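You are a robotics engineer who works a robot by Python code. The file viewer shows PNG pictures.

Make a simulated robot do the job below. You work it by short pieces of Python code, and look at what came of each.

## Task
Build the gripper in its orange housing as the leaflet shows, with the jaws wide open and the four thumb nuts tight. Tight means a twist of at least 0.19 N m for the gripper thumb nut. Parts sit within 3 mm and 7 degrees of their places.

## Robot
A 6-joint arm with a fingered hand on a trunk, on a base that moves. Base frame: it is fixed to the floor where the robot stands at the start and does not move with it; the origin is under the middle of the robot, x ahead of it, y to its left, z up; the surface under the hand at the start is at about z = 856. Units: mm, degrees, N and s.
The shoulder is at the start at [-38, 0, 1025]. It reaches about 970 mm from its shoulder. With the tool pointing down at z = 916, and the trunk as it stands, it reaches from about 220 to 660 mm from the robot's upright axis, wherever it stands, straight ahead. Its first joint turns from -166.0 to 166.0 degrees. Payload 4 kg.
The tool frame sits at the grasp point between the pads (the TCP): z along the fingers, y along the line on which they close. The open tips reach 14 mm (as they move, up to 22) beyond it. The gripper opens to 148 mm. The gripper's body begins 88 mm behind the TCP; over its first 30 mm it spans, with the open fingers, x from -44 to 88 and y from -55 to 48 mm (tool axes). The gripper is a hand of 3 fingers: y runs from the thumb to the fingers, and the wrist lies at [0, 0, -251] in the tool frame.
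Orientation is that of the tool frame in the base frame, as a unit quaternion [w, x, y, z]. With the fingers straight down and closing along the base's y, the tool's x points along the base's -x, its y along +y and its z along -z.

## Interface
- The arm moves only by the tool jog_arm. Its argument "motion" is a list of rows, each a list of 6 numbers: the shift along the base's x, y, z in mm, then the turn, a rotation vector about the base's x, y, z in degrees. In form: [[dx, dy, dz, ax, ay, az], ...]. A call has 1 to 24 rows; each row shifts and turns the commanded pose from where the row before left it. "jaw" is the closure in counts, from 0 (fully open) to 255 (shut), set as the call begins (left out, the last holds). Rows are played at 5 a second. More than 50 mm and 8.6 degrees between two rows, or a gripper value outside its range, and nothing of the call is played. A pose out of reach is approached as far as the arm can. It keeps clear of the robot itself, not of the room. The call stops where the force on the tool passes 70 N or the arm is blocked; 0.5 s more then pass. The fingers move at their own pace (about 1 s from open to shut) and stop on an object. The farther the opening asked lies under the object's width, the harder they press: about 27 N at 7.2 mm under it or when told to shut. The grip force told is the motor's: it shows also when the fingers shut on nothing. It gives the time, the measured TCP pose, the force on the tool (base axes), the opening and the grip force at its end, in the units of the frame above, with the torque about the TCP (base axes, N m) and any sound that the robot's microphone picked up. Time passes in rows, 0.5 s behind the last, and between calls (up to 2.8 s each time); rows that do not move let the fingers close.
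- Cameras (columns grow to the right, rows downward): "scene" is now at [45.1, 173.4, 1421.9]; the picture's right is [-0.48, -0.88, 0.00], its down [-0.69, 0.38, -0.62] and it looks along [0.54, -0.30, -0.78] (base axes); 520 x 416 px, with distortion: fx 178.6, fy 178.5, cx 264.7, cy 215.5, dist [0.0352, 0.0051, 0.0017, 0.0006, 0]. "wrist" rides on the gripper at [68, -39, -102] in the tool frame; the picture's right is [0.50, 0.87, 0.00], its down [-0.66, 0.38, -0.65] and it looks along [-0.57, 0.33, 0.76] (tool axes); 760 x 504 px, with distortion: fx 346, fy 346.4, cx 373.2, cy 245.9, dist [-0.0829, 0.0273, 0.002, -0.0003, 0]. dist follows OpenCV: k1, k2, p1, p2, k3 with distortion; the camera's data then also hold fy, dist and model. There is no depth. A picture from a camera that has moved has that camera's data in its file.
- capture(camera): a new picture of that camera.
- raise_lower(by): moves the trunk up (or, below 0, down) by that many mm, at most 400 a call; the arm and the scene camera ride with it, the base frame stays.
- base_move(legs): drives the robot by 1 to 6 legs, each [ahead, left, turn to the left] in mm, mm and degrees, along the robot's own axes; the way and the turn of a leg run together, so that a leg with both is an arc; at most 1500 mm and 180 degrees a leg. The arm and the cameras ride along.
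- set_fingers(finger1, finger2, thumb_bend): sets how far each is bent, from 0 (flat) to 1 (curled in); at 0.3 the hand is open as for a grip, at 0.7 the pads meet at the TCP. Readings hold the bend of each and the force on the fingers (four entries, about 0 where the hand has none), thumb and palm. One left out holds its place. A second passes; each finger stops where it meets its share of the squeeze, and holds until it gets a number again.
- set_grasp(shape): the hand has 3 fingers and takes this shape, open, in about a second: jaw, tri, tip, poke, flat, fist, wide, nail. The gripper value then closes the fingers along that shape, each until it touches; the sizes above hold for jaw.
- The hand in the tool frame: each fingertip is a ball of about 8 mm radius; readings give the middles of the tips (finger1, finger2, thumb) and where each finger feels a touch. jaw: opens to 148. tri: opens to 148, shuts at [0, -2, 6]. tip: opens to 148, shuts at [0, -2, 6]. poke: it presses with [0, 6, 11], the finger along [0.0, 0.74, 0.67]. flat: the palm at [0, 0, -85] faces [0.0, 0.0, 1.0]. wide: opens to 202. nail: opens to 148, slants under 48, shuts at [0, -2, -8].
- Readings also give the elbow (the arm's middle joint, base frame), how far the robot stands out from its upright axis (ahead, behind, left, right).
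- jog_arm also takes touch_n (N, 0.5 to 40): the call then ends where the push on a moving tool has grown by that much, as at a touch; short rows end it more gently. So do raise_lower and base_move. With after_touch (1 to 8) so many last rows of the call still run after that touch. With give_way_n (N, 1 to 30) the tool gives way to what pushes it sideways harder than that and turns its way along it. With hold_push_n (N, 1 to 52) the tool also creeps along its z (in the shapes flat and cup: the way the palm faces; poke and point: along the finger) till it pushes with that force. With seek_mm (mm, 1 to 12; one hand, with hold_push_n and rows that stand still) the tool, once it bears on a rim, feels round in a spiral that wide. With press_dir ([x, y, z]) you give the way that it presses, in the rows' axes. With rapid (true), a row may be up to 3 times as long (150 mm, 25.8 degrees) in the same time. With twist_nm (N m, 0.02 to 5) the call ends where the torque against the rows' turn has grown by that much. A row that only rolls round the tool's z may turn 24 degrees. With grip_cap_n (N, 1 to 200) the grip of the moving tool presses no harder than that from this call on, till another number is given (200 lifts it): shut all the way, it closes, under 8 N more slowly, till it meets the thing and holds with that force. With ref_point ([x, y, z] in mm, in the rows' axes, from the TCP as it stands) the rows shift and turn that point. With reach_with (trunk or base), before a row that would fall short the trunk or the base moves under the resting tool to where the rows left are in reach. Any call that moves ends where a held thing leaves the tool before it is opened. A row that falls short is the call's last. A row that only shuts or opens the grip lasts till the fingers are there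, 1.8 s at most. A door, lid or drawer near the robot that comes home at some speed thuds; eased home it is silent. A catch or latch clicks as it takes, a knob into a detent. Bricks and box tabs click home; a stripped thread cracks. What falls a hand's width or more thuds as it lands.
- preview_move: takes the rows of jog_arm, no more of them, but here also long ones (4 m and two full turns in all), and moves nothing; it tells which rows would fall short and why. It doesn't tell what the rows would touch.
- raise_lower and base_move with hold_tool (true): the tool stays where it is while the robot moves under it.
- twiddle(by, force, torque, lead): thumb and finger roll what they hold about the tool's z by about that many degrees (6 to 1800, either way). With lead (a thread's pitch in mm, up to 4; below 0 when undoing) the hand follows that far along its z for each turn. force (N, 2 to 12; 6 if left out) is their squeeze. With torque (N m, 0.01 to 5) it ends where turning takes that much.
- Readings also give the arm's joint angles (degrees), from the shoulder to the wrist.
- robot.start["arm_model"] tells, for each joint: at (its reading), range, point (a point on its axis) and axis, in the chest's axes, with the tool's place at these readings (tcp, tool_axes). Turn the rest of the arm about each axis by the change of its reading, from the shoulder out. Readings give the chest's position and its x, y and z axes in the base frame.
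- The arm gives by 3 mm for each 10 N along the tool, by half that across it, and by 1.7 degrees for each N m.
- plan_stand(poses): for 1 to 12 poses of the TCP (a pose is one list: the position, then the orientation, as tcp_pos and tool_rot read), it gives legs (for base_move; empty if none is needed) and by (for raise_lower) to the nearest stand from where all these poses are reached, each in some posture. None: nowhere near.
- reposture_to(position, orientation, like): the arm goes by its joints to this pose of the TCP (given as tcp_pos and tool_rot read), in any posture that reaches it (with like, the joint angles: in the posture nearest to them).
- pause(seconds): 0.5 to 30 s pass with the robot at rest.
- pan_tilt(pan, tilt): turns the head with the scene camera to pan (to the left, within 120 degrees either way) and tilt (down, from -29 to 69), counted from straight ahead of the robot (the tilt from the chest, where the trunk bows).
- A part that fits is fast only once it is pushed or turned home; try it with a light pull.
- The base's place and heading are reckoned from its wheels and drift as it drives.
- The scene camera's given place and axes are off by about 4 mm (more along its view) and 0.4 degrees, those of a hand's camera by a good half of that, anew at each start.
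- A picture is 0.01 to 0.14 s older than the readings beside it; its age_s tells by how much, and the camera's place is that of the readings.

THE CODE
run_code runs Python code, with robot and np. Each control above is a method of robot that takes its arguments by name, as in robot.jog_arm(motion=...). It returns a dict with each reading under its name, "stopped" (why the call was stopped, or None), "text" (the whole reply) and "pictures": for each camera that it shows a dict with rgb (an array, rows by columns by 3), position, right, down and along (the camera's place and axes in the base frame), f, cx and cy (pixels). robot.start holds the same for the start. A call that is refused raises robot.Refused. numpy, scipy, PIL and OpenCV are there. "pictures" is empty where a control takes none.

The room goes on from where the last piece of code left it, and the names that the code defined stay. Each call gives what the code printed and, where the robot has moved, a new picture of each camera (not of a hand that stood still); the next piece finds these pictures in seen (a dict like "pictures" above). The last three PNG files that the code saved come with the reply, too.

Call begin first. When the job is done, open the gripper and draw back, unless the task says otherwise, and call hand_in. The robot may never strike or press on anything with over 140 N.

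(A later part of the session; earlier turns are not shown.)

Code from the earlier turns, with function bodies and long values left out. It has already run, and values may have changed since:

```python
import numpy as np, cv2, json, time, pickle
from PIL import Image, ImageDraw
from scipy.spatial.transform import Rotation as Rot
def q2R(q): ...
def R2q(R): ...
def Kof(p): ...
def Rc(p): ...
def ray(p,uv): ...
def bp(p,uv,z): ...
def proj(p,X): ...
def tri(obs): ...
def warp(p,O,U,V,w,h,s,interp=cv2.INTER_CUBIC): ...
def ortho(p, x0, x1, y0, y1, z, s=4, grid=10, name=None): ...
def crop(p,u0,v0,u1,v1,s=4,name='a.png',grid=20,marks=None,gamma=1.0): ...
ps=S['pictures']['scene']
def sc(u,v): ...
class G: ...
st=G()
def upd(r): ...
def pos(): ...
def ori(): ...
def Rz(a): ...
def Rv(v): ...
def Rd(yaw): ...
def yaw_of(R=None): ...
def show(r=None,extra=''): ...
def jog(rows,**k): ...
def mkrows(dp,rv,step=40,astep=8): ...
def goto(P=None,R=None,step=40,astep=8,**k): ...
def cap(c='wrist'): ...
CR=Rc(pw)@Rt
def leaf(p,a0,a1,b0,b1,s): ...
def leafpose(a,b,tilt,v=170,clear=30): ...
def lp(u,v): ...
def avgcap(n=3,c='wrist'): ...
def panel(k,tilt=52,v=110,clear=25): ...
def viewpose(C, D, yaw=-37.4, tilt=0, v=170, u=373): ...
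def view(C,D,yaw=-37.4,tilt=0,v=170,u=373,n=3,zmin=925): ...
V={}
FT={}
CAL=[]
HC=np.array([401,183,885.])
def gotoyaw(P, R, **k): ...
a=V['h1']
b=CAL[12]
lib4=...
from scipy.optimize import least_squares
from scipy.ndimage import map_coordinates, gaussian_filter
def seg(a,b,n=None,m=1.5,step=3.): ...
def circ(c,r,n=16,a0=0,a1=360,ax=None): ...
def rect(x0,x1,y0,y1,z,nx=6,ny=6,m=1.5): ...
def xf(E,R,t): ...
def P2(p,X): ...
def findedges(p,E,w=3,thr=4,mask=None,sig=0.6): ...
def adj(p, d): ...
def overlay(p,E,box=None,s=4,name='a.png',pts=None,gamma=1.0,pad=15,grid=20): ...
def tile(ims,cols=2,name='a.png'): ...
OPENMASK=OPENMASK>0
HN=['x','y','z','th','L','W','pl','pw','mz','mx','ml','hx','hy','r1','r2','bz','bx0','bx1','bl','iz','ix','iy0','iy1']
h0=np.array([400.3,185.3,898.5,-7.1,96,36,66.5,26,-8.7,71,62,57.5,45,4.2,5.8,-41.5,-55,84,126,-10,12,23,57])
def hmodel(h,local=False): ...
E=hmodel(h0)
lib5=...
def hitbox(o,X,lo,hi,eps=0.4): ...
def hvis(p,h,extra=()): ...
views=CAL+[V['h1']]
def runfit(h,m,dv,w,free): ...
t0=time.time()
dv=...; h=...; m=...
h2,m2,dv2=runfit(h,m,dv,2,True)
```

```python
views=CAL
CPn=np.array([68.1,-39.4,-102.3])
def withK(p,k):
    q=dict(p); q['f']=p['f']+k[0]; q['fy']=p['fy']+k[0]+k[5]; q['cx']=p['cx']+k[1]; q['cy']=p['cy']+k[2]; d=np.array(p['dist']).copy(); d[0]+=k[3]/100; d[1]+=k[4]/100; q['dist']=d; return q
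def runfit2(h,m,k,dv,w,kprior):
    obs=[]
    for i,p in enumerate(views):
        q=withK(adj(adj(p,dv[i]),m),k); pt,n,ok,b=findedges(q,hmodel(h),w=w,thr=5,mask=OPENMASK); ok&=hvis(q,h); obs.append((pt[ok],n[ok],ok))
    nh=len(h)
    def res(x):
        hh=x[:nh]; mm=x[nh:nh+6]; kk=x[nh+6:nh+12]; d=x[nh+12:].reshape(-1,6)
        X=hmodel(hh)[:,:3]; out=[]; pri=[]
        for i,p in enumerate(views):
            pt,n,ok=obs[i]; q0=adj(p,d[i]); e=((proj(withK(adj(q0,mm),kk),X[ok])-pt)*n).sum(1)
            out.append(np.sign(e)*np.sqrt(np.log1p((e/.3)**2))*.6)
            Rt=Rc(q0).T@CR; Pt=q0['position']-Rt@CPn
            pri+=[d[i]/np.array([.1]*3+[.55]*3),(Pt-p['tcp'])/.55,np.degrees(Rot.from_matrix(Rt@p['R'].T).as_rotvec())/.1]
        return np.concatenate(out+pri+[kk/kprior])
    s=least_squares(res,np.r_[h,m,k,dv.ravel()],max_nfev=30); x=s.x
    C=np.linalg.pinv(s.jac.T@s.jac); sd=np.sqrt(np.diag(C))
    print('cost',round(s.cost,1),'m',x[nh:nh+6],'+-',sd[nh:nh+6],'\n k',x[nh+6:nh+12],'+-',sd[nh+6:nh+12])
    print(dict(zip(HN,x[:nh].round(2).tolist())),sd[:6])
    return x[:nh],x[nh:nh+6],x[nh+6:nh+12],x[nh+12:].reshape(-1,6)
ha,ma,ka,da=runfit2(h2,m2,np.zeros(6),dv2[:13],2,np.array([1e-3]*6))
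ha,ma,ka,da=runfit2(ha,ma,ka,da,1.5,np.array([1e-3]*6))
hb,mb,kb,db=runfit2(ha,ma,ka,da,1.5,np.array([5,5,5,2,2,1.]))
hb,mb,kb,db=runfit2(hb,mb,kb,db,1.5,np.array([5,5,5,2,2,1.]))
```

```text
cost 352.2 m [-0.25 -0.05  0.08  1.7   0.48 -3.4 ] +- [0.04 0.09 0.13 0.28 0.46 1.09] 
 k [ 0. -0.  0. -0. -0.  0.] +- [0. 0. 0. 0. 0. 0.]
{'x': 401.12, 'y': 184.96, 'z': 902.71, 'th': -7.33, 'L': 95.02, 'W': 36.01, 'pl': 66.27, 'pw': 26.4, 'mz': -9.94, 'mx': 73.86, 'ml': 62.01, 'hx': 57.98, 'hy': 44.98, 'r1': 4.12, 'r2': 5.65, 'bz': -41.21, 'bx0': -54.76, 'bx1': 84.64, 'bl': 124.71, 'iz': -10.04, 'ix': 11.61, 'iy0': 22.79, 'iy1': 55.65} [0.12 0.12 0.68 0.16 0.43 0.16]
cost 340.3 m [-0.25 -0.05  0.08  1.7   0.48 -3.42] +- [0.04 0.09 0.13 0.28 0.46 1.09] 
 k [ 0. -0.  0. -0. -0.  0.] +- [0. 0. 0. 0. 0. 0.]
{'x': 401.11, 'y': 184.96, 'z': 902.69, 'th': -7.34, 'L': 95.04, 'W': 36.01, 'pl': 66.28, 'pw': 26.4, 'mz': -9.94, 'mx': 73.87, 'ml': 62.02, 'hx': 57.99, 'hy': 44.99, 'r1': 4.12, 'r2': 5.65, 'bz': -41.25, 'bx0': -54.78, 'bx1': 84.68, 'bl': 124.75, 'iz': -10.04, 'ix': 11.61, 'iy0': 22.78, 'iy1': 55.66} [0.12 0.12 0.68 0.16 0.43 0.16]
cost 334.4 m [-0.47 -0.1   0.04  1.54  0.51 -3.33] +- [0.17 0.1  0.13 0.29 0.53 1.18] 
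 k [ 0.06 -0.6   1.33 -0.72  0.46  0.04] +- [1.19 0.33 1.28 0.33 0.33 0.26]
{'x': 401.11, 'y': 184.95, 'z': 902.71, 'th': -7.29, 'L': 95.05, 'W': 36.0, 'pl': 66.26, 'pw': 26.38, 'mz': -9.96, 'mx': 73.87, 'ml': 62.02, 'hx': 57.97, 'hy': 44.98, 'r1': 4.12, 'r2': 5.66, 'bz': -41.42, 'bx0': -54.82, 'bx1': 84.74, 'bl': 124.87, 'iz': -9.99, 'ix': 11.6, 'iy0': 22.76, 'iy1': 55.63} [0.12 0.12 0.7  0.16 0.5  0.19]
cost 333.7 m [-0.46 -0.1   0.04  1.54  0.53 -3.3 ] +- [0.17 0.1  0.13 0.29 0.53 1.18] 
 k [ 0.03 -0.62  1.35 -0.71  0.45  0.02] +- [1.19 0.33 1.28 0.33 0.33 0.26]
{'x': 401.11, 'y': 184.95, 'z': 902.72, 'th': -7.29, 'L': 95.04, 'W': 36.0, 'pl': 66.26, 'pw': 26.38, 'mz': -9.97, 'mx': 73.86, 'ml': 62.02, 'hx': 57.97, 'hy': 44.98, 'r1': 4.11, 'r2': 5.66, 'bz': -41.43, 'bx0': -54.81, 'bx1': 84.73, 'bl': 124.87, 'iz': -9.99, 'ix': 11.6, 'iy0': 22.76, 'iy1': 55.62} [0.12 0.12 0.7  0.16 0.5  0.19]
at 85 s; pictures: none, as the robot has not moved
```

```python
lib6=r'''
H=np.array(%s); MNT=np.array(%s); CR=np.array(%s); CPn=np.array([68.1,-39.4,-102.3])
CRt=Rv(MNT[:3]).T@CR; CPt=CPn+CR.T@MNT[3:]
RH=Rz(H[3]); OH=H[:3].copy(); TH=H[3]
def h2b(X): return np.array(X,float)@RH.T+OH
def b2h(X): return (np.array(X,float)-OH)@RH
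def camat(p,P,R):
    q=dict(p); q['position']=np.array(P,float)+R@CPt; M=CRt@R.T; q['right'],q['down'],q['along']=M; q['P']=np.array(P,float); q['R']=R; return q
def toolof(q):
    R=Rc(q).T@CRt; return np.array(q['position'])-R@CPt,R
def fixcam(p,P=None,R=None):
    R1=Rc(p).T@CR; P1=p['position']-R1@CPn
    if P is not None:
        P1=(P1+P)/2; R1=Rot.from_matrix([R1,R]).mean().as_matrix()
    return camat(p,P1,R1)
def snap(n=2):
    p=avgcap(n); q=fixcam(p,pos(),ori()); q['tips']=np.array(st.r['fingertips']); q['Pr']=q['P'].copy(); return q
def intool(p): return camat(p,np.zeros(3),np.eye(3))
def move_tool(q,d):
    return camat(q,q['P']+np.array(d[3:6]),Rv(d[:3])@q['R'])
def fingermask(q,grow=0):
    rgb=gaussian_filter(q['rgb'].astype(float),(1,1,0)); r,g,b=rgb[...,0],rgb[...,1],rgb[...,2]
    m=((b>r*1.35+4)&(b>g*1.02))|((g>r*1.12+3)&(g>=b*.98))
    m=cv2.morphologyEx(m.astype(np.uint8),cv2.MORPH_OPEN,np.ones((3,3),np.uint8))
    m=cv2.morphologyEx(m,cv2.MORPH_CLOSE,np.ones((25,25),np.uint8))
    m=cv2.dilate(m,np.ones((9+grow,9+grow),np.uint8))>0
    return m
def locate(q,Efun=None,ws=(3,2,1.5),mask=None,verbose=True):
    if mask is None: mask=fingermask(q)
    d=np.zeros(6); sg=np.array([.08]*3+[.45]*3)
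    for w in ws:
        c=move_tool(q,d)
        if Efun is None: E=hmodel(H); vis=hvis(c,H)
        else: E,vis=Efun(c)
        pt,n,ok,b=findedges(c,E,w=w,thr=5,mask=mask); q['_g']=c['_g']; ok&=vis
        if ok.sum()<12: print('locate: too few edges',ok.sum()); return q
        def res(x):
            e=((P2(move_tool(q,x),E[ok,:3])-pt[ok])*n[ok]).sum(1); f=.3*max(1,w-1)
            return np.r_[np.sign(e)*np.sqrt(np.log1p((e/f)**2))*.6,x/sg]
        s=least_squares(res,d); d=s.x
    c=move_tool(q,d); e=((P2(c,E[ok,:3])-pt[ok])*n[ok]).sum(1)
    c['fit']=(int(ok.sum()),int((np.abs(e)<.4).sum()),float(np.median(np.abs(e))))
    if verbose: print('  loc n=%%d in=%%d med=%%.2f'%%c['fit'],'d',d,'P_h',b2h(c['P']),'yaw_h %%.2f'%%(yaw_of(c['R'])-TH),'z',np.round(c['R'][:,2],4).tolist())
    return c
def sphere_sil(q,c,r,n=24):
    v=np.array(c,float)-q['position']; v/=np.linalg.norm(v); e1=np.cross(v,[0.1,0.2,1]); e1/=np.linalg.norm(e1); return circ(c,r,n,ax=(e1,np.cross(v,e1)))
'''%(ha.round(3).tolist(),ma.round(3).tolist(),CR.round(6).tolist())
open('lib6.py','w').write(lib6); exec(lib6)
print(CPt)
ims=[]
for key in [('tip',170),('tip',240),('nail',240)]:
    q=intool(FT[key][2]); E=np.vstack([sphere_sil(q,t,8) for t in FT[key][1]]); ims.append(overlay(q,E,box=(250,130,490,300),s=3,name=None))
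q=intool(CAL[0]); E=np.vstack([sphere_sil(q,t,8) for t in st.r['fingertips']]); ims.append(overlay(q,E,box=(80,60,680,360),s=1.2,name=None))
tile(ims)
P,R=viewpose(HC,230,-37.3,0,150); gotoyaw(P,R); jog([[0]*6])
prev=None
for d in [[0,0,0],[.3,0,0],[.3,0,0],[.3,0,0],[-.3,0,0],[-.3,0,0],[0,.3,0],[0,.3,0],[0,-.3,0],[0,-.3,0],[0,0,-.5],[0,0,-.5],[0,0,.5],[2,0,0],[-2,0,0],[0,2,0],[0,-2,0],[0,0,0],[0,0,0]]:
    jog([d]); q=locate(snap(1),verbose=False)
    print(d,'moved',None if prev is None else q['P']-prev,'P',q['P'],'read',pos()-q['P'],q['Pr']-q['P'],q['fit']); prev=q['P']
```

```text
[  70.57  -38.86 -105.2 ]
[0, 0, 0] moved None P [381.89 186.76 991.51] read [0.81 0.74 0.39] [0.24 0.02 1.01] (281, 244, 0.197681719510435)
[0.3, 0, 0] moved [-0.01 -0.02  0.01] P [381.88 186.74 991.52] read [0.82 0.76 0.38] [0.29 0.02 0.99] (277, 244, 0.19493038950877087)
[0.3, 0, 0] moved [ 0.02 -0.01 -0.01] P [381.9  186.74 991.51] read [0.8  0.76 0.39] [0.27 0.03 1.  ] (282, 246, 0.19692836403552538)
[0.3, 0, 0] moved [ 0.98 -0.45  0.01] P [382.88 186.29 991.52] read [ 0.82 -0.29  1.08] [ 0.41 -0.25  0.77] (285, 251, 0.17019669730133602)
[-0.3, 0, 0] moved [-0.08 -0.01 -0.04] P [382.8  186.28 991.48] read [ 0.8  -0.28  1.02] [ 0.39 -0.25  0.76] (286, 258, 0.17553066099711934)
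[-0.3, 0, 0] moved [-0.94  0.5  -0.07] P [381.85 186.78 991.41] read [0.55 0.42 0.49] [ 0.33 -0.21  0.36] (280, 244, 0.19740286454395434)
[0, 0.3, 0] moved [0.64 0.89 0.03] P [382.49 187.67 991.44] read [ 1.01 -0.37 -0.04] [ 0.19 -0.28 -0.79] (284, 237, 0.2118277185525163)
[0, 0.3, 0] moved [-0.02 -0.01 -0.08] P [382.47 187.67 991.36] read [ 0.93 -0.37 -0.06] [ 0.17 -0.31 -0.76] (286, 246, 0.17294922003418645)
[0, -0.3, 0] moved [-0.01 -0.03 -0.03] P [382.46 187.64 991.33] read [ 0.94 -0.44 -0.03] [ 0.17 -0.34 -0.78] (284, 248, 0.17344941131961966)
[0, -0.3, 0] moved [ 0.01  0.   -0.01] P [382.47 187.64 991.32] read [ 0.93 -0.44 -0.02] [ 0.16 -0.34 -0.78] (285, 247, 0.169041529140905)
[0, 0, -0.5] moved [-0.    0.02  0.02] P [382.47 187.66 991.34] read [ 0.93 -0.36 -0.04] [ 0.16 -0.31 -0.79] (284, 244, 0.18484211266534106)
[0, 0, -0.5] moved [ 0.   -0.01 -0.93] P [382.48 187.65 990.41] read [ 0.82 -0.35  0.39] [ 0.46 -0.18  0.68] (285, 241, 0.16891156768851834)
[0, 0, 0.5] moved [-0.05 -0.05  0.  ] P [382.43 187.6  990.41] read [ 0.77 -0.4   0.39] [ 0.46 -0.23  0.68] (283, 233, 0.18449096044052035)
[2, 0, 0] moved [ 1.81 -0.97  1.07] P [384.24 186.63 991.48] read [-0.44  0.37  0.12] [-0.21 -0.15 -0.24] (287, 253, 0.19371146941592718)
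[-2, 0, 0] moved [-1.38  0.66 -0.12] P [382.86 187.29 991.35] read [ 0.44 -1.09  0.25] [ 0.57 -0.1   0.02] (284, 255, 0.1726642557440949)
[0, 2, 0] moved [-0.51  1.52  0.06] P [382.36 188.81 991.41] read [-1.06  0.89 -0.21] [-0.59  0.2   0.05] (284, 248, 0.16456131338838514)
[0, -2, 0] moved [-0.48 -1.3  -0.82] P [381.88 187.51 990.59] read [0.72 0.29 0.31] [ 0.16 -0.    0.26] (286, 245, 0.17348728485181505)
[0, 0, 0] moved [-0.11 -0.15  0.07] P [381.77 187.37 990.66] read [0.73 0.43 0.24] [0.16 0.08 0.23] (286, 248, 0.173277205732226)
[0, 0, 0] moved [0.04 0.04 0.04] P [381.8  187.41 990.7 ] read [0.7  0.39 0.3 ] [0.17 0.09 0.24] (284, 246, 0.1821351916873501)
at 98 s; pictures: scene, wrist, a.png
```

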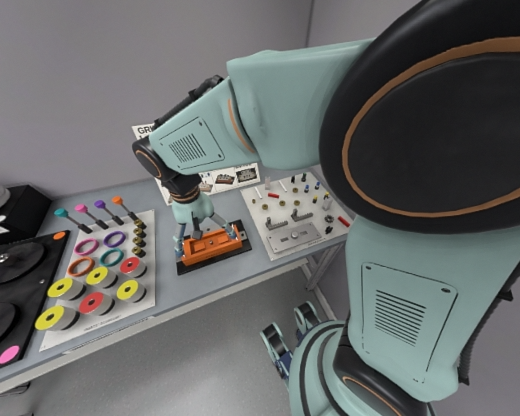

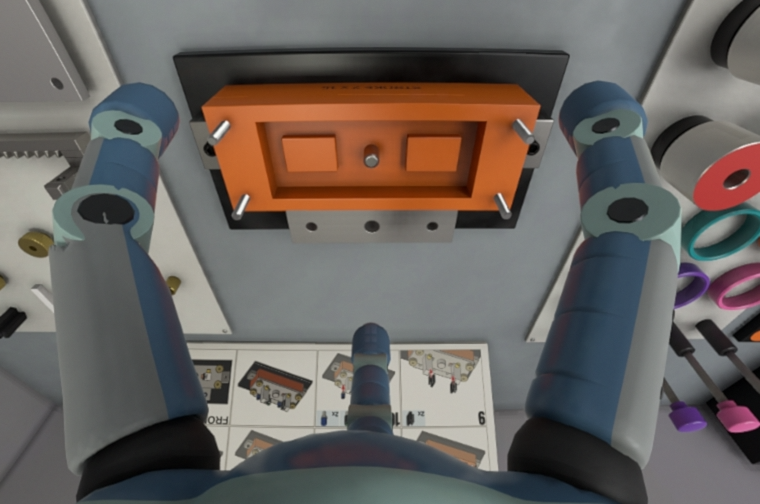

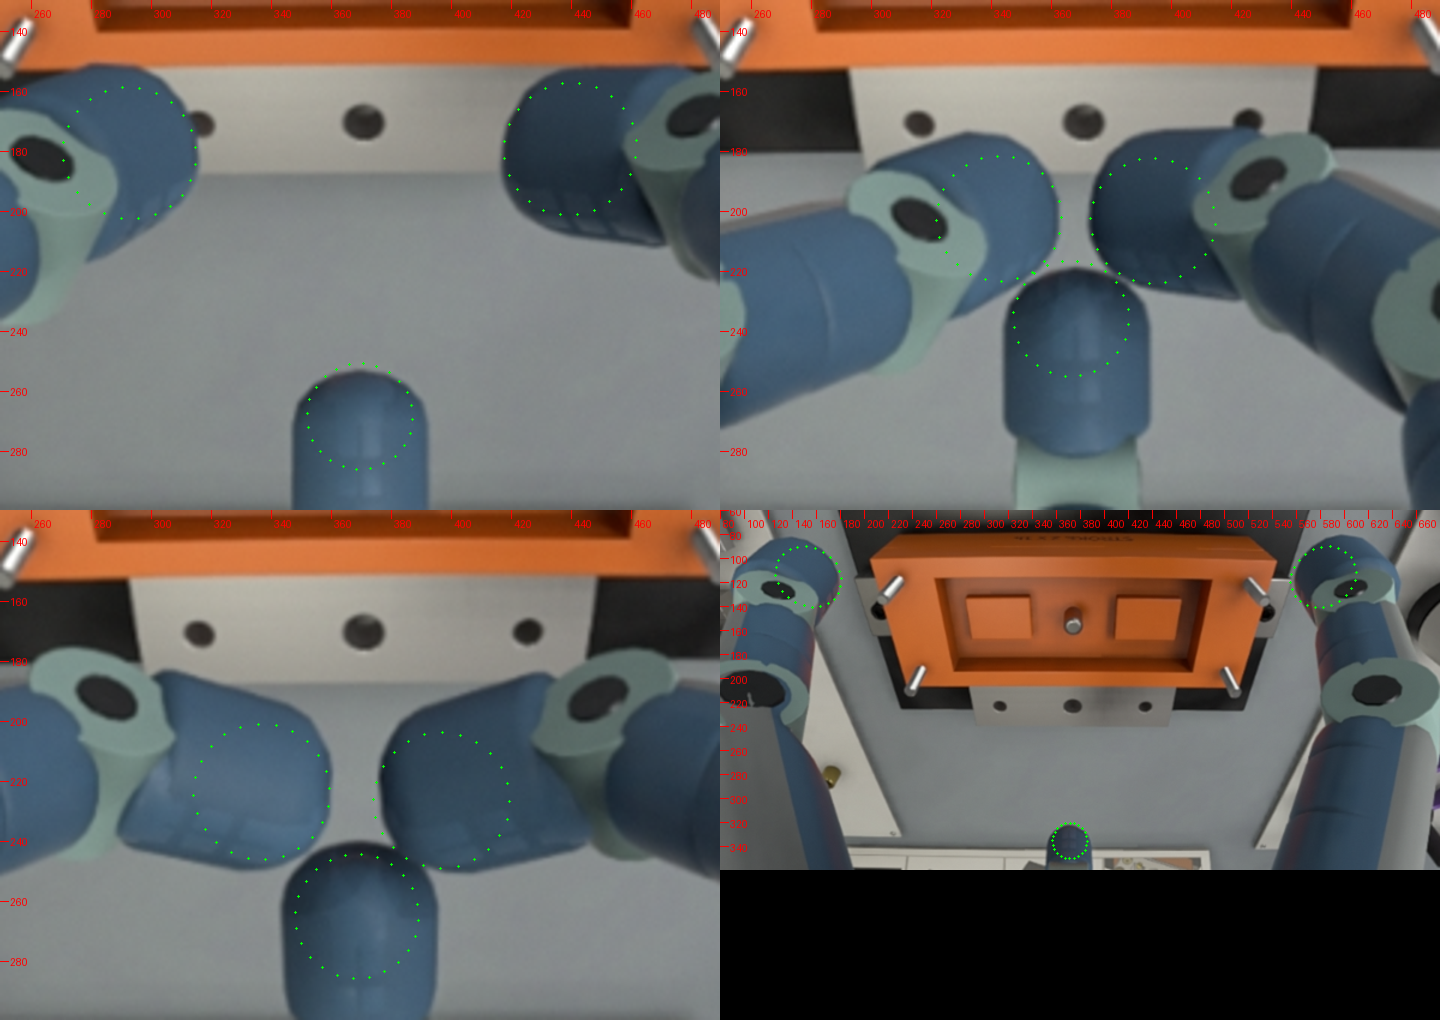

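```python
def look(C,D=215,yaw=-37.3,tilt=0,v=150,u=373,zmin=925,n=3):
    P,R=viewpose(C,D,yaw,tilt,v,u)
    zm=(P+TIPS@R.T)[:,2].min()-10
    if zm<zmin:
        P,R=viewpose(C,D+(zmin-zm)*1.15,yaw,tilt,v,u)
    r=gotoyaw(P,R); r=jog([[0]*6])
    if r['stopped'] or np.linalg.norm(pos()-P)>5: show(extra='LOOK OFF %s'%P)
    return snap(n)
SV={}
C1=[520,-90,860]
SV['a1']=look(C1,yaw=-37); SV['a2']=look(C1,yaw=53); SV['a3']=look(C1,yaw=-127); SV['a4']=look(C1,yaw=-200);
def box_at(q,C,r):
    u=proj(q,C); s=q['f']/((np.array(C)-q['position'])@q['along'])*r
    return [int(u[0]-s),int(u[1]-s),int(u[0]+s),int(u[1]+s)]
def closeups(qs,C,r,size=480,cols=None,name='a.png',gamma=1.0,E=None,grid=20):
    ims=[]
    for i,q in enumerate(qs):
        b=box_at(q,C,r); s=size/(b[2]-b[0])
        e=E[i] if isinstance(E,list) else E
        ims.append(crop(q,*b,s=s,name=None,gamma=gamma,grid=grid) if E is None else overlay(q,e,box=b,s=s,name=None,gamma=gamma,grid=grid))
    if name: tile(ims,cols or len(ims),name)
    return ims
qs=[SV['a%d'%i] for i in (1,2,3,4)]
tile(closeups(qs,[517,-127,860],35,380,name=None)+closeups(qs,[528,-35,860],15,380,name=None,grid=10)+closeups(qs,[578,-128,880],40,380,name=None),4)
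```

```text
at 112 s; pictures: scene, wrist, a.png
```

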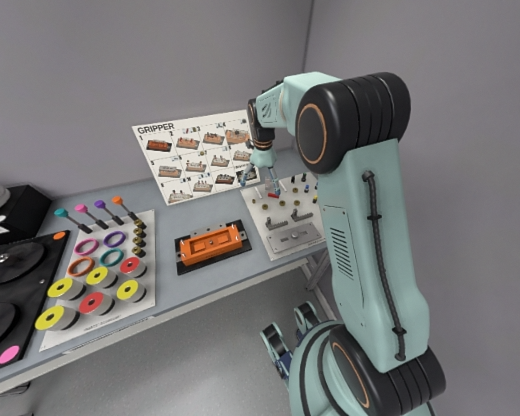

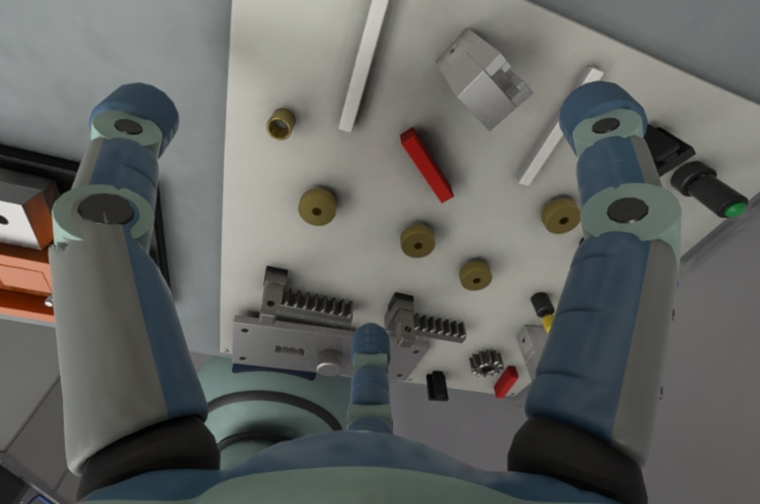

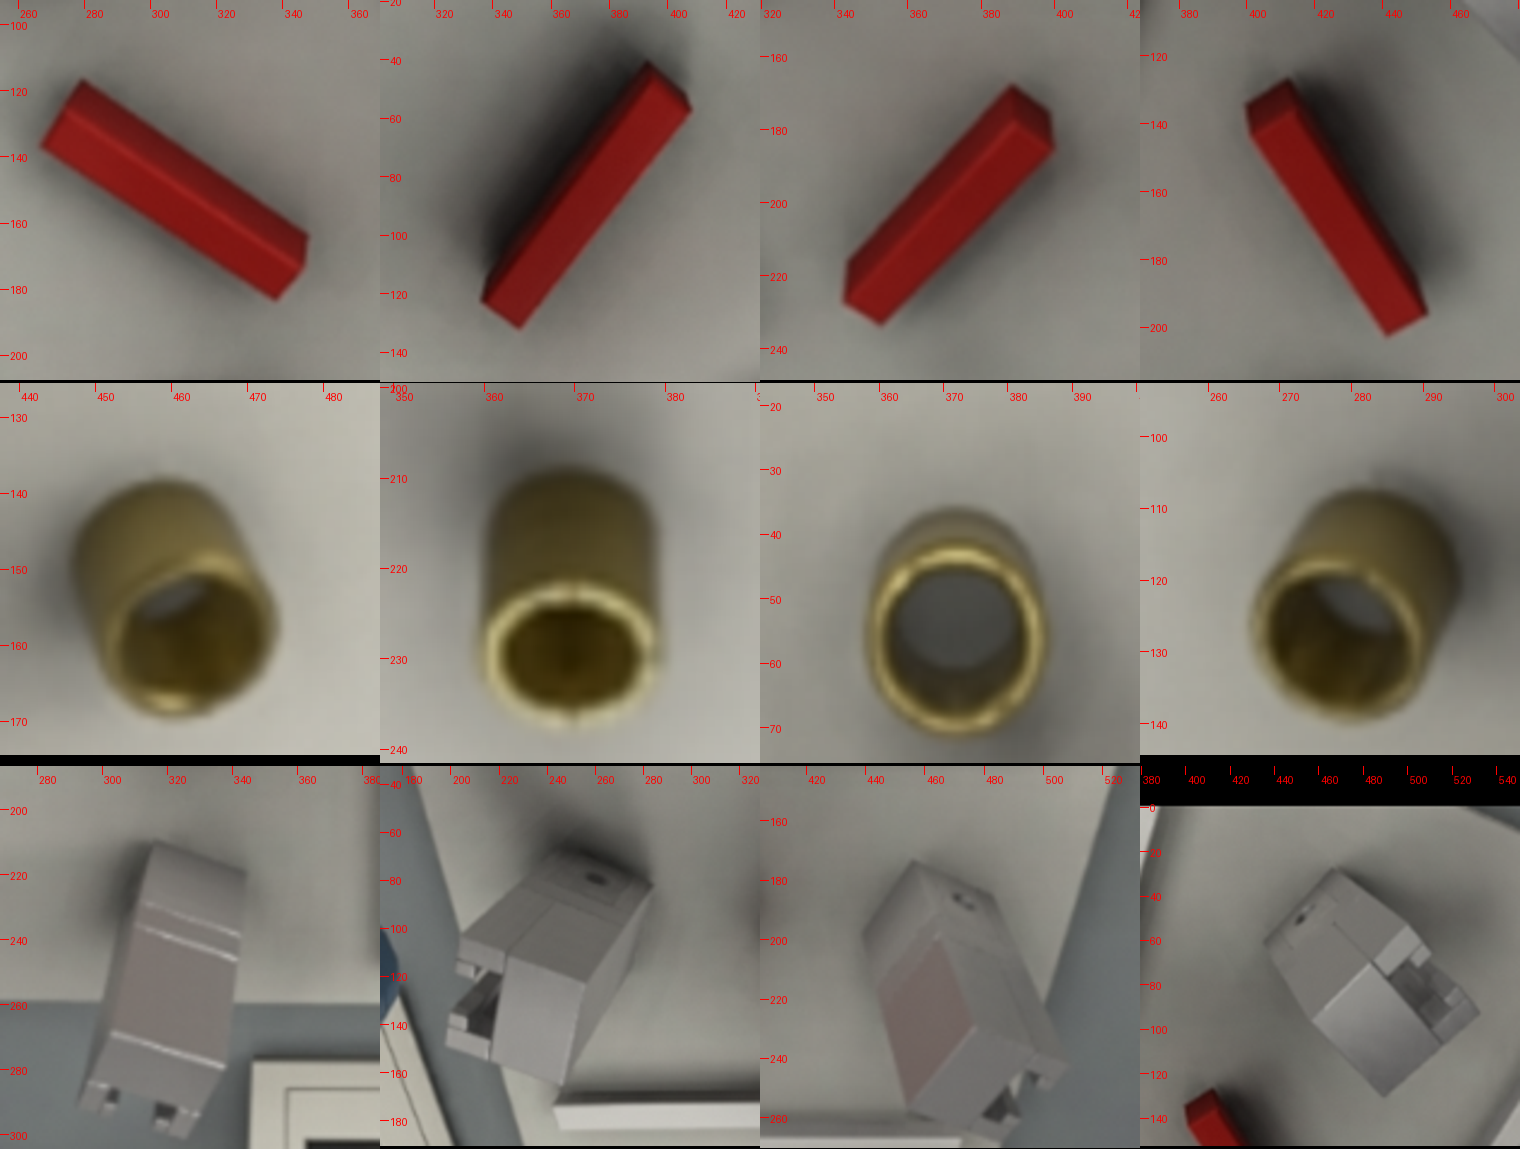

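```python
lib7=r'''
def pedges(prims,o):
    E=[]
    for p in prims:
        if p[0] in 'bB':
            if p[0]=='B': continue
            lo,hi=p[1],p[2]; n=p[3] if len(p)>3 else (6,6,6)
            for a in range(3):
                if not n[a]: continue
                b,c=[i for i in range(3) if i!=a]
                for vb in (lo[b],hi[b]):
                    for vc in (lo[c],hi[c]):
                        A=np.zeros(3); A[a]=lo[a]; A[b]=vb; A[c]=vc; B=A.copy(); B[a]=hi[a]; E.append(seg(A,B,n[a],1.2))
        elif p[0]=='c':
            _,cx,cy,z0,z1,r=p[:6]; n=p[6] if len(p)>6 else (20,20,6)
            if n[0]: E.append(circ([cx,cy,z0],r,n[0]))
            if n[1]: E.append(circ([cx,cy,z1],r,n[1]))
            if n[2]:
                v=np.array([o[0]-cx,o[1]-cy]); d=max(np.linalg.norm(v),r*1.01); a=np.arctan2(v[1],v[0]); b=np.arccos(r/d)
                for s in (1,-1):
                    x,y=cx+r*np.cos(a+s*b),cy+r*np.sin(a+s*b); E.append(seg([x,y,z0],[x,y,z1],n[2],1.))
        elif p[0]=='e': E.append(p[1])
    return np.vstack(E)
def hitcyl(o,X,cx,cy,z0,z1,r,eps=.4):
    d=X-o; L=np.linalg.norm(d,axis=1); d=d/L[:,None]; r=r-.1
    ox,oy=o[0]-cx,o[1]-cy; a=d[:,0]**2+d[:,1]**2+1e-12; b=ox*d[:,0]+oy*d[:,1]; c=ox*ox+oy*oy-r*r
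    D=b*b-a*c; s=np.sqrt(np.maximum(D,0)); t0=(-b-s)/a; t1=(-b+s)/a
    dz=np.where(np.abs(d[:,2])<1e-9,1e-9,d[:,2]); u0=(z0-o[2])/dz; u1=(z1-o[2])/dz
    tn=np.maximum(t0,np.minimum(u0,u1)); tf=np.minimum(t1,np.maximum(u0,u1))
    return (D>0)&(np.minimum(tf,L)-tn>eps)&(tf>0)
def pvis(prims,o,X):
    occ=np.zeros(len(X),bool)
    for p in prims:
        if p[0] in 'bB': occ|=hitbox(o,X,np.array(p[1])+.03,np.array(p[2])-.03,.3)
        elif p[0] in 'cC': occ|=hitcyl(o,X,*p[1:6])
    return ~occ
def partE(q,prims,R,t,vis=True):
    o=R.T@(np.array(q['position'])-np.array(t,float)); E=pedges(prims,o)
    return (xf(E,R,t),pvis(prims,o,E[:,:3])) if vis else xf(E,R,t)
def fit(qs,fun,x0,sig,ws=(4,2.5,1.5),vs=.4,thr=4,masks=None,verbose=True,names=None):
    # fun(x)->(prims,R,t); sig: prior sd of each value (0 = fixed); vs: sd of each view's shift
    x0=np.array(x0,float); sig=np.array(sig,float); fr=sig>0; nf=fr.sum(); x=x0.copy(); dv=np.zeros((len(qs),3))
    masks=masks or [fingermask(q) for q in qs]
    def sh(q,d):
        c=dict(q); c['position']=q['position']+d; return c
    for w in ws:
        obs=[]
        for q,d,mk in zip(qs,dv,masks):
            c=sh(q,d); E,vis=partE(c,*fun(x)); pt,n,ok,b=findedges(c,E,w=w,thr=thr,mask=mk); q['_g']=c['_g']; ok&=vis; obs.append((pt[ok],n[ok],ok))
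        def res(y,raw=False):
            xx=x0.copy(); xx[fr]=y[:nf]; d=y[nf:].reshape(-1,3) if vs else dv; m=fun(xx); out=[]; f=.3*max(1,w-1)
            for i,q in enumerate(qs):
                c=sh(q,d[i]); pt,n,ok=obs[i]
                if ok.sum()==0: continue
                e=((P2(c,partE(c,*m,vis=False)[ok,:3])-pt)*n).sum(1)
                out.append(e if raw else np.sign(e)*np.sqrt(np.log1p((e/f)**2))*.8)
            if raw: return np.concatenate(out)
            return np.concatenate(out+[(y[:nf]-x0[fr])/sig[fr]]+([d.ravel()/vs] if vs else []))
        s=least_squares(res,np.r_[x[fr],dv.ravel()] if vs else x[fr],max_nfev=30,diff_step=None); x[fr]=s.x[:nf]
        if vs: dv=s.x[nf:].reshape(-1,3)
    e=res(s.x,True); sd=np.zeros(len(x)); sd[fr]=np.sqrt(np.diag(np.linalg.pinv(s.jac.T@s.jac)))[:nf]
    if verbose: print('  fit',names or '',x,'+-',sd,'n=%d in=%d med=%.2f'%(len(e),(np.abs(e)<.5).sum(),np.median(np.abs(e))))
    cs=[sh(q,d) for q,d in zip(qs,dv)]
    return x,cs
def showfit(cs,m,r=None,size=380,name='a.png',cols=None,gamma=1.0,grid=20):
    Es=[]
    for c in cs:
        E,v=partE(c,*m); Es.append(E[v])
    X=Es[0][:,:3]; X=partE(cs[0],*m,vis=False)[:,:3]; C=(X.min(0)+X.max(0))/2; r=r or np.linalg.norm(X-C,axis=1).max()*1.25+3
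    return closeups(cs,C,r,size,cols,name,gamma,Es,grid)
def m_stop(x): return [('b',[-x[4]/2,-x[5]/2,0],[x[4]/2,x[5]/2,x[6]],(14,4,4))],Rz(x[3]),x[:3]
def m_bush(x): return [('c',0,0,0,x[4],x[3],(24,24,6))],np.eye(3),x[:3]
'''
open('lib7.py','w').write(lib7); exec(lib7)
for nm,uvs in dict(c1=[(267,137),(382,-1),(399,186),(451,196)],).items(): pass
print(tri([(qs[1],(349,132)),(qs[0],(267,137)),(qs[3],(453,196))]))
print(tri([(qs[0],(462.5,158.5)),(qs[1],(369.5,229.5)),(qs[2],(372,56.5)),(qs[3],(278,129))]))
xb,cb=fit(qs,m_bush,[527.5,-35.5,855,7,15],[3,3,3,1,3])
xs,cs=fit(qs,m_stop,[516,-127,855,47,52,8.5,13],[3,3,3,5,3,2,3])
tile(showfit(cb,m_bush(xb),name=None)+showfit(cs,m_stop(xs),name=None),4)
```

```text
(array([ 511.4 , -132.79,  899.64]), [44.758304958620776, 44.689167109783114, 14.100495600046427])
(array([527.59, -37.36, 871.46]), [1.3231012511803397, 1.0801296756634424, 0.5540255055532726, 0.3812878893196886])
  fit  [527.76 -37.46 857.22   7.    12.73] +- [0.21 0.23 0.51 0.03 0.24] n=161 in=130 med=0.17
  fit  [ 515.21 -127.7   857.75   44.53   50.      9.31   12.71] +- [0.21 0.23 0.49 0.08 0.13 0.06 0.14] n=228 in=206 med=0.09
at 112 s; pictures: a.png
```

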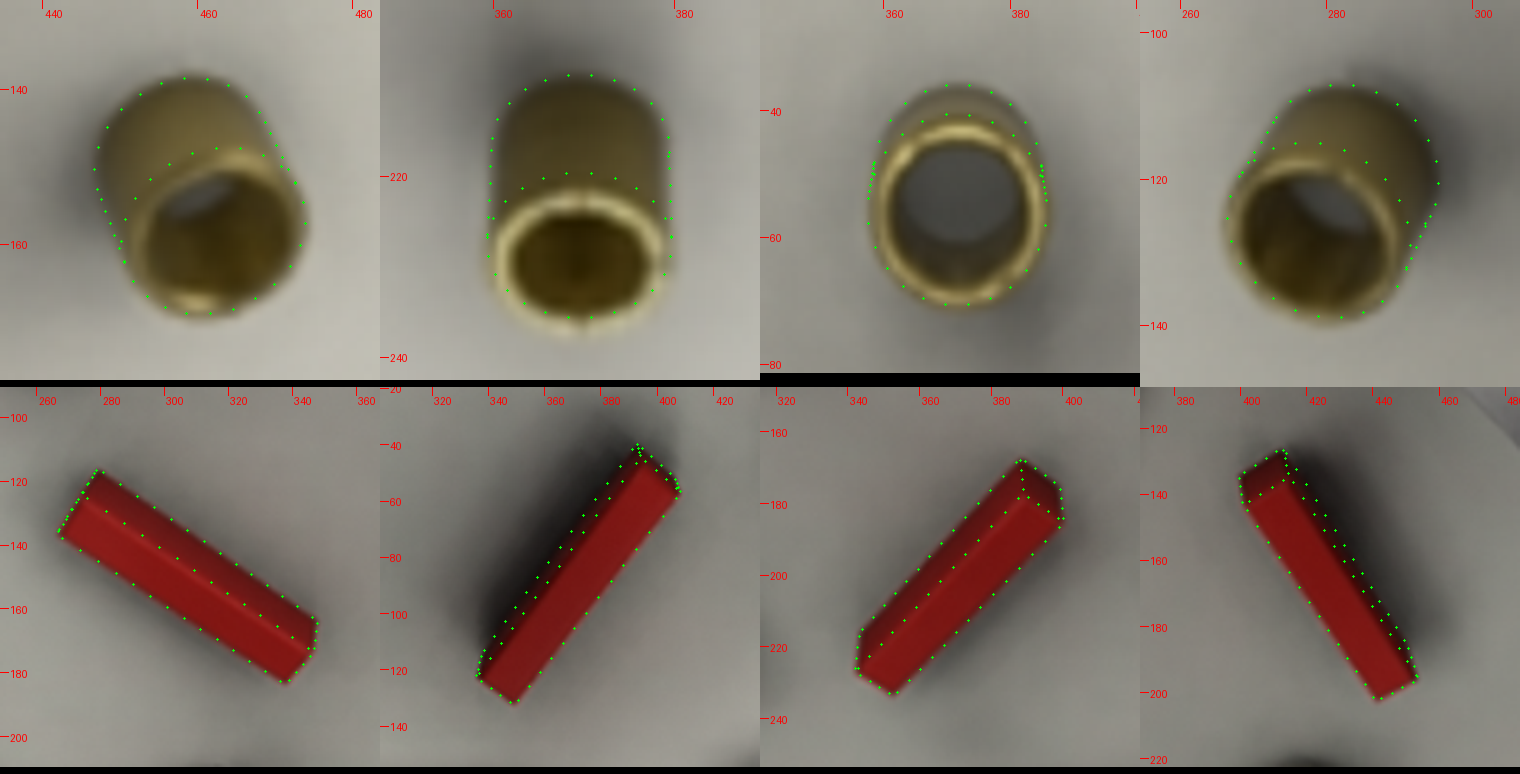

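```python
CL=[locate(fixcam(p,p['tcp'],p['R']),mask=OPENMASK,verbose=False) for p in CAL]
print([c['fit'] for c in CL])
W,L,pl,pw=36,95,66.28,26.4
WALLS=[('B',[-W,-L,-42],[-pw,L,0]),('B',[pw,-L,-42],[W,L,0]),('B',[-W,-L,-42],[W,-pl,0]),('B',[-W,pl,-42],[W,L,0])]
mk=[OPENMASK]*len(CL)
f=lambda x:([('e',rect(-pw,pw,-pl,pl,x[0],8,20,3))]+WALLS,RH,OH)
x,cs=fit(CL,f,[-15],[3],vs=0,masks=mk,thr=3,ws=(3,2))
zf=x[0]
f2=lambda x:([('c',x[0],x[1],zf,x[2],x[3],(0,20,8))],RH,OH)
x2,cs=fit(CL,f2,[0,0,-1,4.5],[1,1,3,1],vs=0,masks=mk,ws=(3,2,1.5))
f3=lambda x:([('c',sx*x[0],sy*x[1],0,x[2],x[3],(0,12,8)) for sx in (1,-1) for sy in (1,-1)],RH,OH)
x3,cs=fit(CL,f3,[24.5,83,21,2.8],[2,2,3,1],vs=0,masks=mk,ws=(4,2.5,1.5))
sel=[CL[i] for i in (0,3,7,10)]
a=closeups(sel,h2b([0,0,-6]),16,380,name=None,grid=10)
b=showfit(sel,f2(x2),r=16,name=None)
m3=f3(x3); Es=[partE(c,*m3,vis=False) for c in sel]
c_=[closeups([c],h2b(C),20,380,name=None,E=e)[0] for c,e,C in zip(sel,Es,[[-24.5,83,10],[24.5,83,10],[-24.5,-83,10],[24.5,83,10]])]
tile(a+b+c_,4)
```

```text
[(286, 248, 0.18058581578059735), (292, 253, 0.15428406925509275), (271, 242, 0.1573355301922279), (276, 242, 0.11985192952148765), (295, 250, 0.14110023909511007), (287, 229, 0.19925264918722987), (265, 253, 0.14015619602613616), (269, 250, 0.1438251883272758), (304, 277, 0.12329877031211225), (267, 227, 0.12577240085910318), (274, 252, 0.16641546640216343), (294, 245, 0.1293950510731296), (279, 257, 0.13438730347981473)]
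  fit  [-15.59] +- [0.04] n=339 in=321 med=0.14
  fit  [ 0.11 -0.39 -1.12  4.61] +- [0.03 0.03 0.09 0.02] n=386 in=257 med=0.34
  fit  [25.03 84.01 21.06  2.89] +- [0.01 0.01 0.05 0.01] n=1029 in=746 med=0.24
at 112 s; pictures: a.png
```

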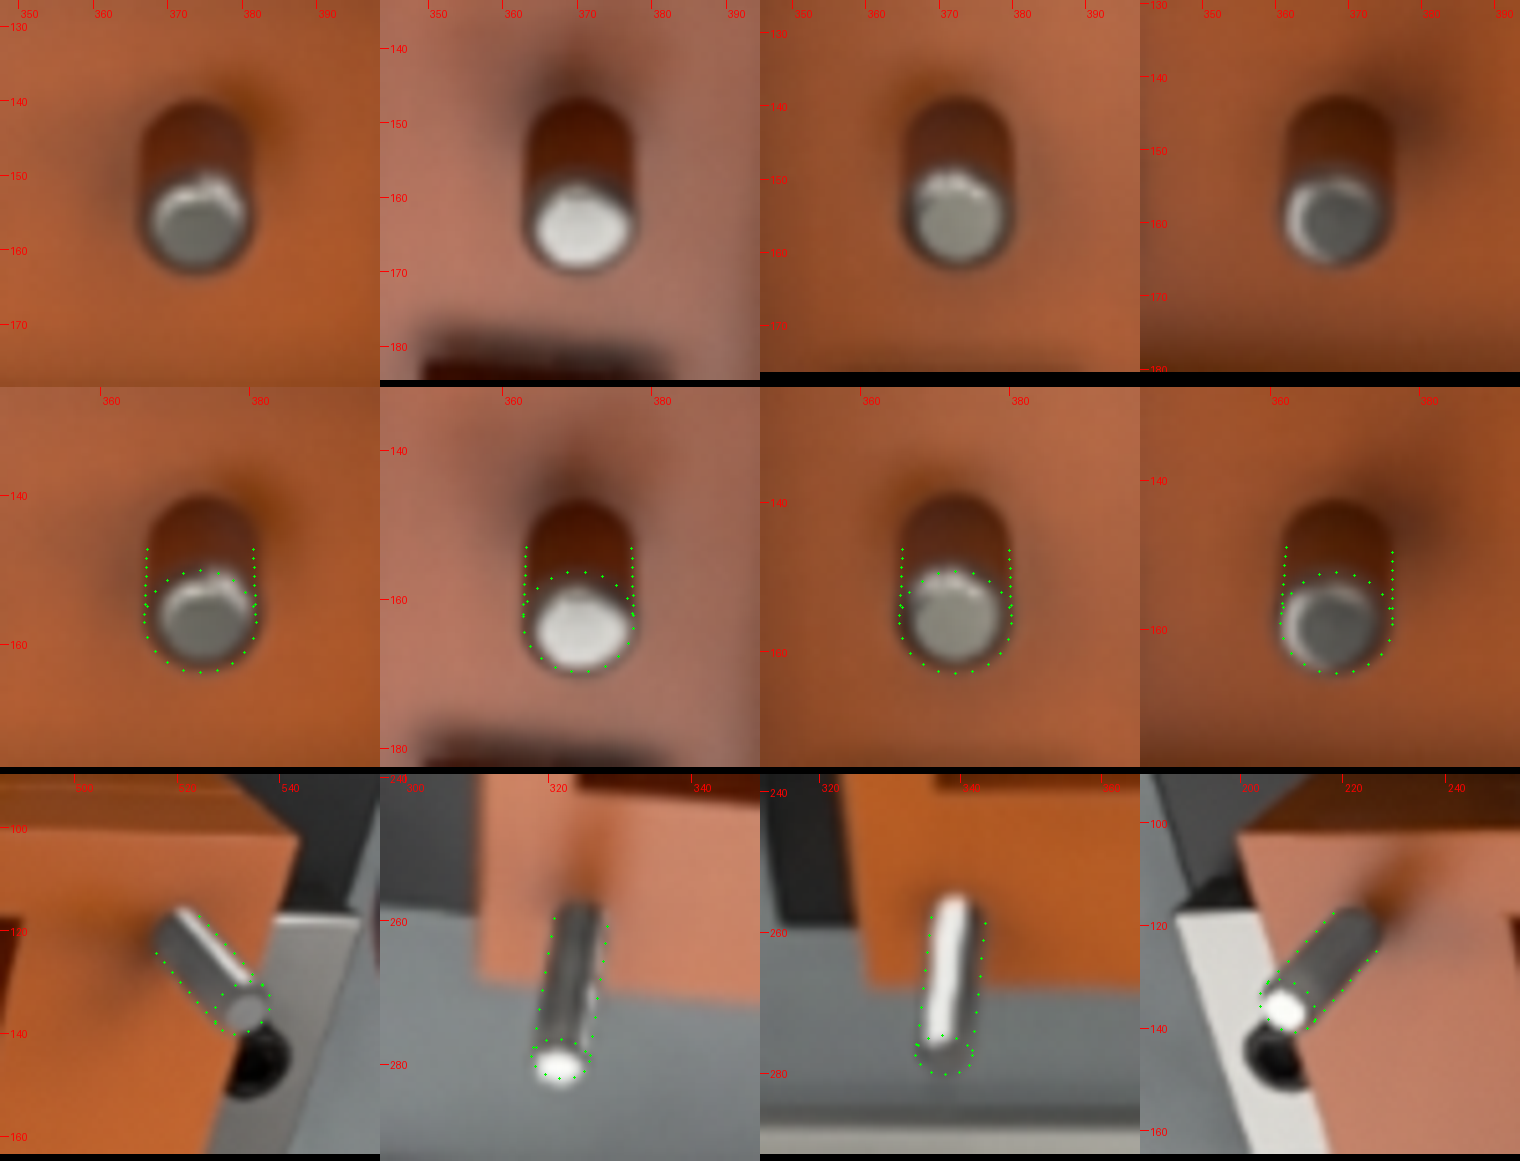

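```python
gotoyaw([400,50,1100],Rd(-90)); show()
r=upd(robot.pan_tilt(pan=0,tilt=10)); s=cap('scene'); print(s['position'],s['along'],s['right'])
for P in ([280,170,1400],[250,170,1400],[230,170,1400]):
    print(P,robot.preview_move(motion=[list(np.array(P)-pos())+[0,0,0]])['text'])
```

```text
t=115 P [400.0, 52.0, 1100.4] yaw -90.2 z [-0.007, -0.001, -1.0] F [0.1, -0.5, 0.0] T [0.02, -0.02, 0.01] op 146.8 gf 0.0 ff [0.1, 0.0, 0.1, 0.0, 0.0, 0.0]  
[  72.5  209.9 1486.6] [ 0.98 -0.   -0.18] [-0. -1.  0.]
[280, 170, 1400] would fall short: row 1 (row 1: joint 5 at its end (1 is at the shoulder); short by 85.0 mm and 0.0 degrees; the last pose is in reach with the trunk moved by 100.0 mm; with reach_with the robot looks for a place from which the rows are in reach)
fingertips at the last pose, as now bent (base frame): [[321.0, 240.0, 1393.0], [321.0, 98.0, 1393.0], [198.0, 169.0, 1393.0]]
[250, 170, 1400] would fall short: row 1 (row 1: joint 5 at its end (1 is at the shoulder); short by 85.0 mm and 0.0 degrees; the last pose is in reach with the trunk moved by 100.0 mm; with reach_with the robot looks for a place from which the rows are in reach)
fingertips at the last pose, as now bent (base frame): [[291.0, 240.0, 1393.0], [291.0, 98.0, 1393.0], [168.0, 169.0, 1393.0]]
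[230, 170, 1400] would fall short: row 1 (row 1: joint 5 at its end (1 is at the shoulder); short by 86.0 mm and 0.0 degrees; the last pose is in reach with the trunk moved by 100.0 mm; with reach_with the robot looks for a place from which the rows are in reach)
fingertips at the last pose, as now bent (base frame): [[271.0, 240.0, 1393.0], [271.0, 98.0, 1393.0], [148.0, 169.0, 1393.0]]
at 117 s; pictures: scene, wrist
```

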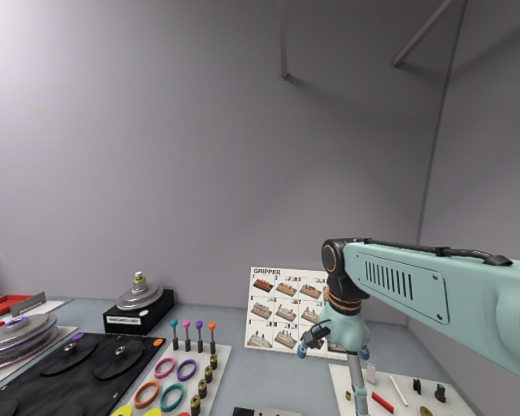

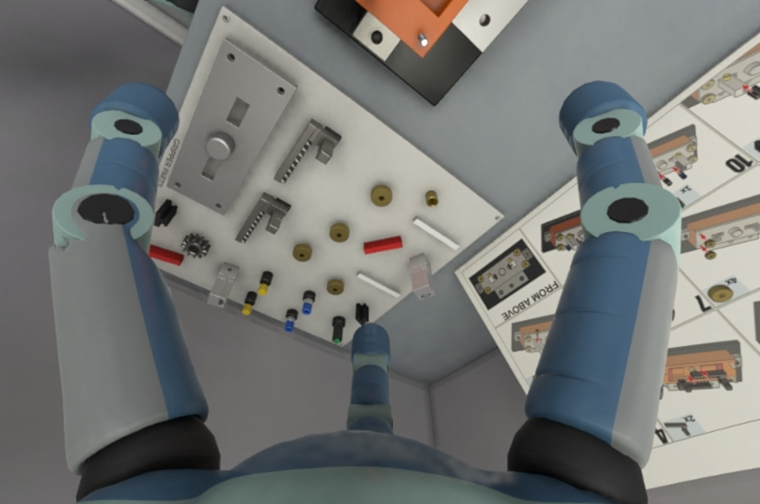

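```python
upd(robot.set_grasp(shape='tip')); jog([[0]*6]*3,jaw=225)
goto([400,100,1200],Rd(0))
R=Rv([60,0,0])@Rd(0); P=np.array([260,200,1420.])
rv=np.degrees(Rot.from_matrix(R@ori().T).as_rotvec())
t=robot.preview_move(motion=[list(P-pos())+list(rv)])['text']; print(t)
if 'every row' in t:
    goto(P+[60,0,-20],R,step=30); show(); goto(P,R,step=20); show()
    upd(robot.pan_tilt(pan=0,tilt=18))
    s1=avgcap(4,'scene'); t1=st.r['fingertips']; P1,R1=pos(),ori()
    upd(robot.set_grasp(shape='nail')); jog([[0]*6]*8,jaw=225); jog([[0]*6]*4)
    s2=avgcap(4,'scene'); t2=st.r['fingertips']; print(t1,t2)
    ims=[]
    for s,t in ((s1,t1),(s2,t2)):
        im=warp(s,P1+R1@np.array([0,-70,-70]),R1[:,1],R1[:,2],120,100,6); I=Image.fromarray(im); d=ImageDraw.Draw(I)
        for y in range(-70,50,10):
            for z in range(-70,30,10): d.ellipse([(y+70)*6-1,(z+70)*6-1,(y+70)*6+1,(z+70)*6+1],fill=(255,0,0) if y*z else (255,255,0))
        y,z=t[2][1:]; d.ellipse([(y+62)*6,(z+62)*6,(y+78)*6,(z+78)*6],outline=(0,255,0)); ims.append(I)
    tile(ims)
```

```text
every row is in reach
fingertips at the last pose, as now bent (base frame): [[246.0, 210.0, 1425.0], [274.0, 208.0, 1424.0], [260.0, 197.0, 1402.0]]
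 t=126 P [321.0, 200.8, 1401.9] yaw 0.1 z [-0.003, 0.866, -0.5] F [0.2, -0.2, -0.3] T [-0.01, -0.03, -0.02] op 18.1 gf 0.0 ff [0.0, 0.1, 0.0, 0.0, 0.1, 0.0]  
 t=127 P [259.7, 198.4, 1418.8] yaw 0.1 z [-0.003, 0.866, -0.5] F [-1.1, 0.8, 0.0] T [0.0, 0.01, 0.02] op 18.1 gf 0.0 ff [0.0, 0.0, 0.1, 0.1, 0.0, 0.0]  
[[14.6, 8.7, 6.0], [-13.5, 8.4, 4.6], [0.9, -18.0, 6.1]] [[13.9, 8.3, -8.7], [-13.6, 8.2, -7.3], [0.4, -17.0, -7.5]]
at 134 s; pictures: scene, wrist, a.png
```

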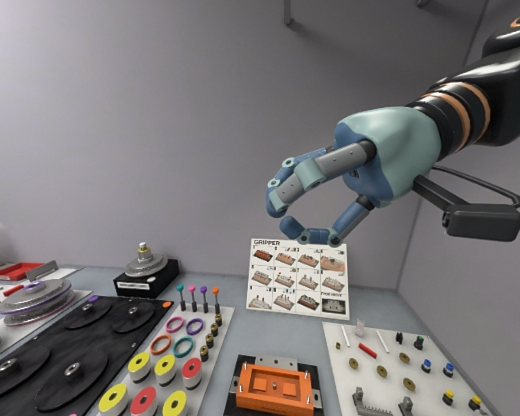

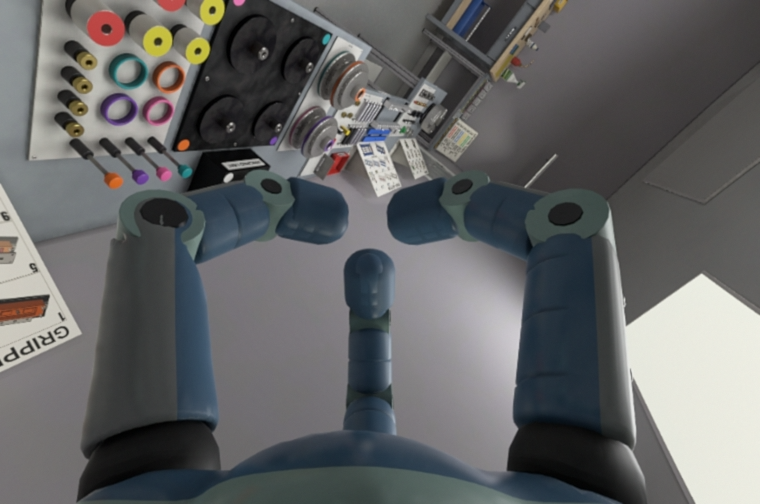

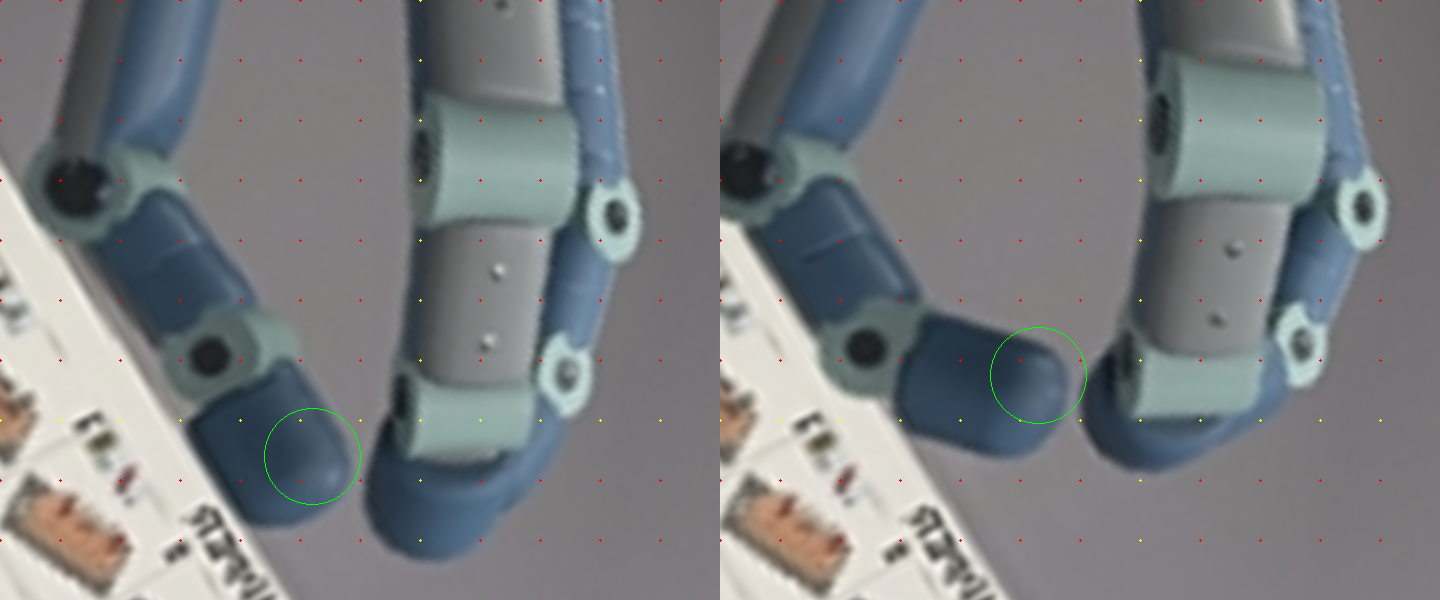

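```python
upd(robot.set_grasp(shape='tip'))
goto([340,170,1380],None,step=30); goto([400,80,1200],Rd(0),step=40); show()
upd(robot.pan_tilt(pan=-28.7,tilt=51.7)); jog([[0]*6]*2,jaw=0)
goto([400,50,1100],Rd(-90)); q=snap(1)
d1=ray(ps,(299,120))[0]; d2=ray(q,(433,415))[0]
t=np.linalg.solve(np.c_[d1[:2],-d2[:2]],(q['position']-ps['position'])[:2]); print('room corner',ps['position']+t[0]*d1,q['position']+t[1]*d2)
print('table corner',bp(q,(430,385),854),bp(ps,(297,147),854),bp(ps,(366,232),854))
C=[490,-270,870]
SV['b1']=look(C,D=225,yaw=-37,v=160); SV['b2']=look(C,D=225,yaw=-97,v=160); SV['b3']=look(C,D=225,yaw=-157,v=160);
tile([SV[k]['rgb'] for k in ('b1','b2','b3')])
```

```text
t=138 P [397.6, 80.0, 1202.4] yaw 0.0 z [0.006, -0.002, -1.0] F [0.7, 0.9, 0.0] T [0.0, 0.01, -0.02] op 147.1 gf 0.0 ff [0.1, 0.0, 0.0, 0.0, 0.0, 0.0]  
room corner [ 873.7  -500.69  959.56] [ 873.7  -500.69  874.28]
table corner [ 808.88 -419.83  854.  ] [ 791.55 -448.52  854.  ] [ 188.3  -336.33  854.  ]
at 150 s; pictures: scene, wrist, a.png
```

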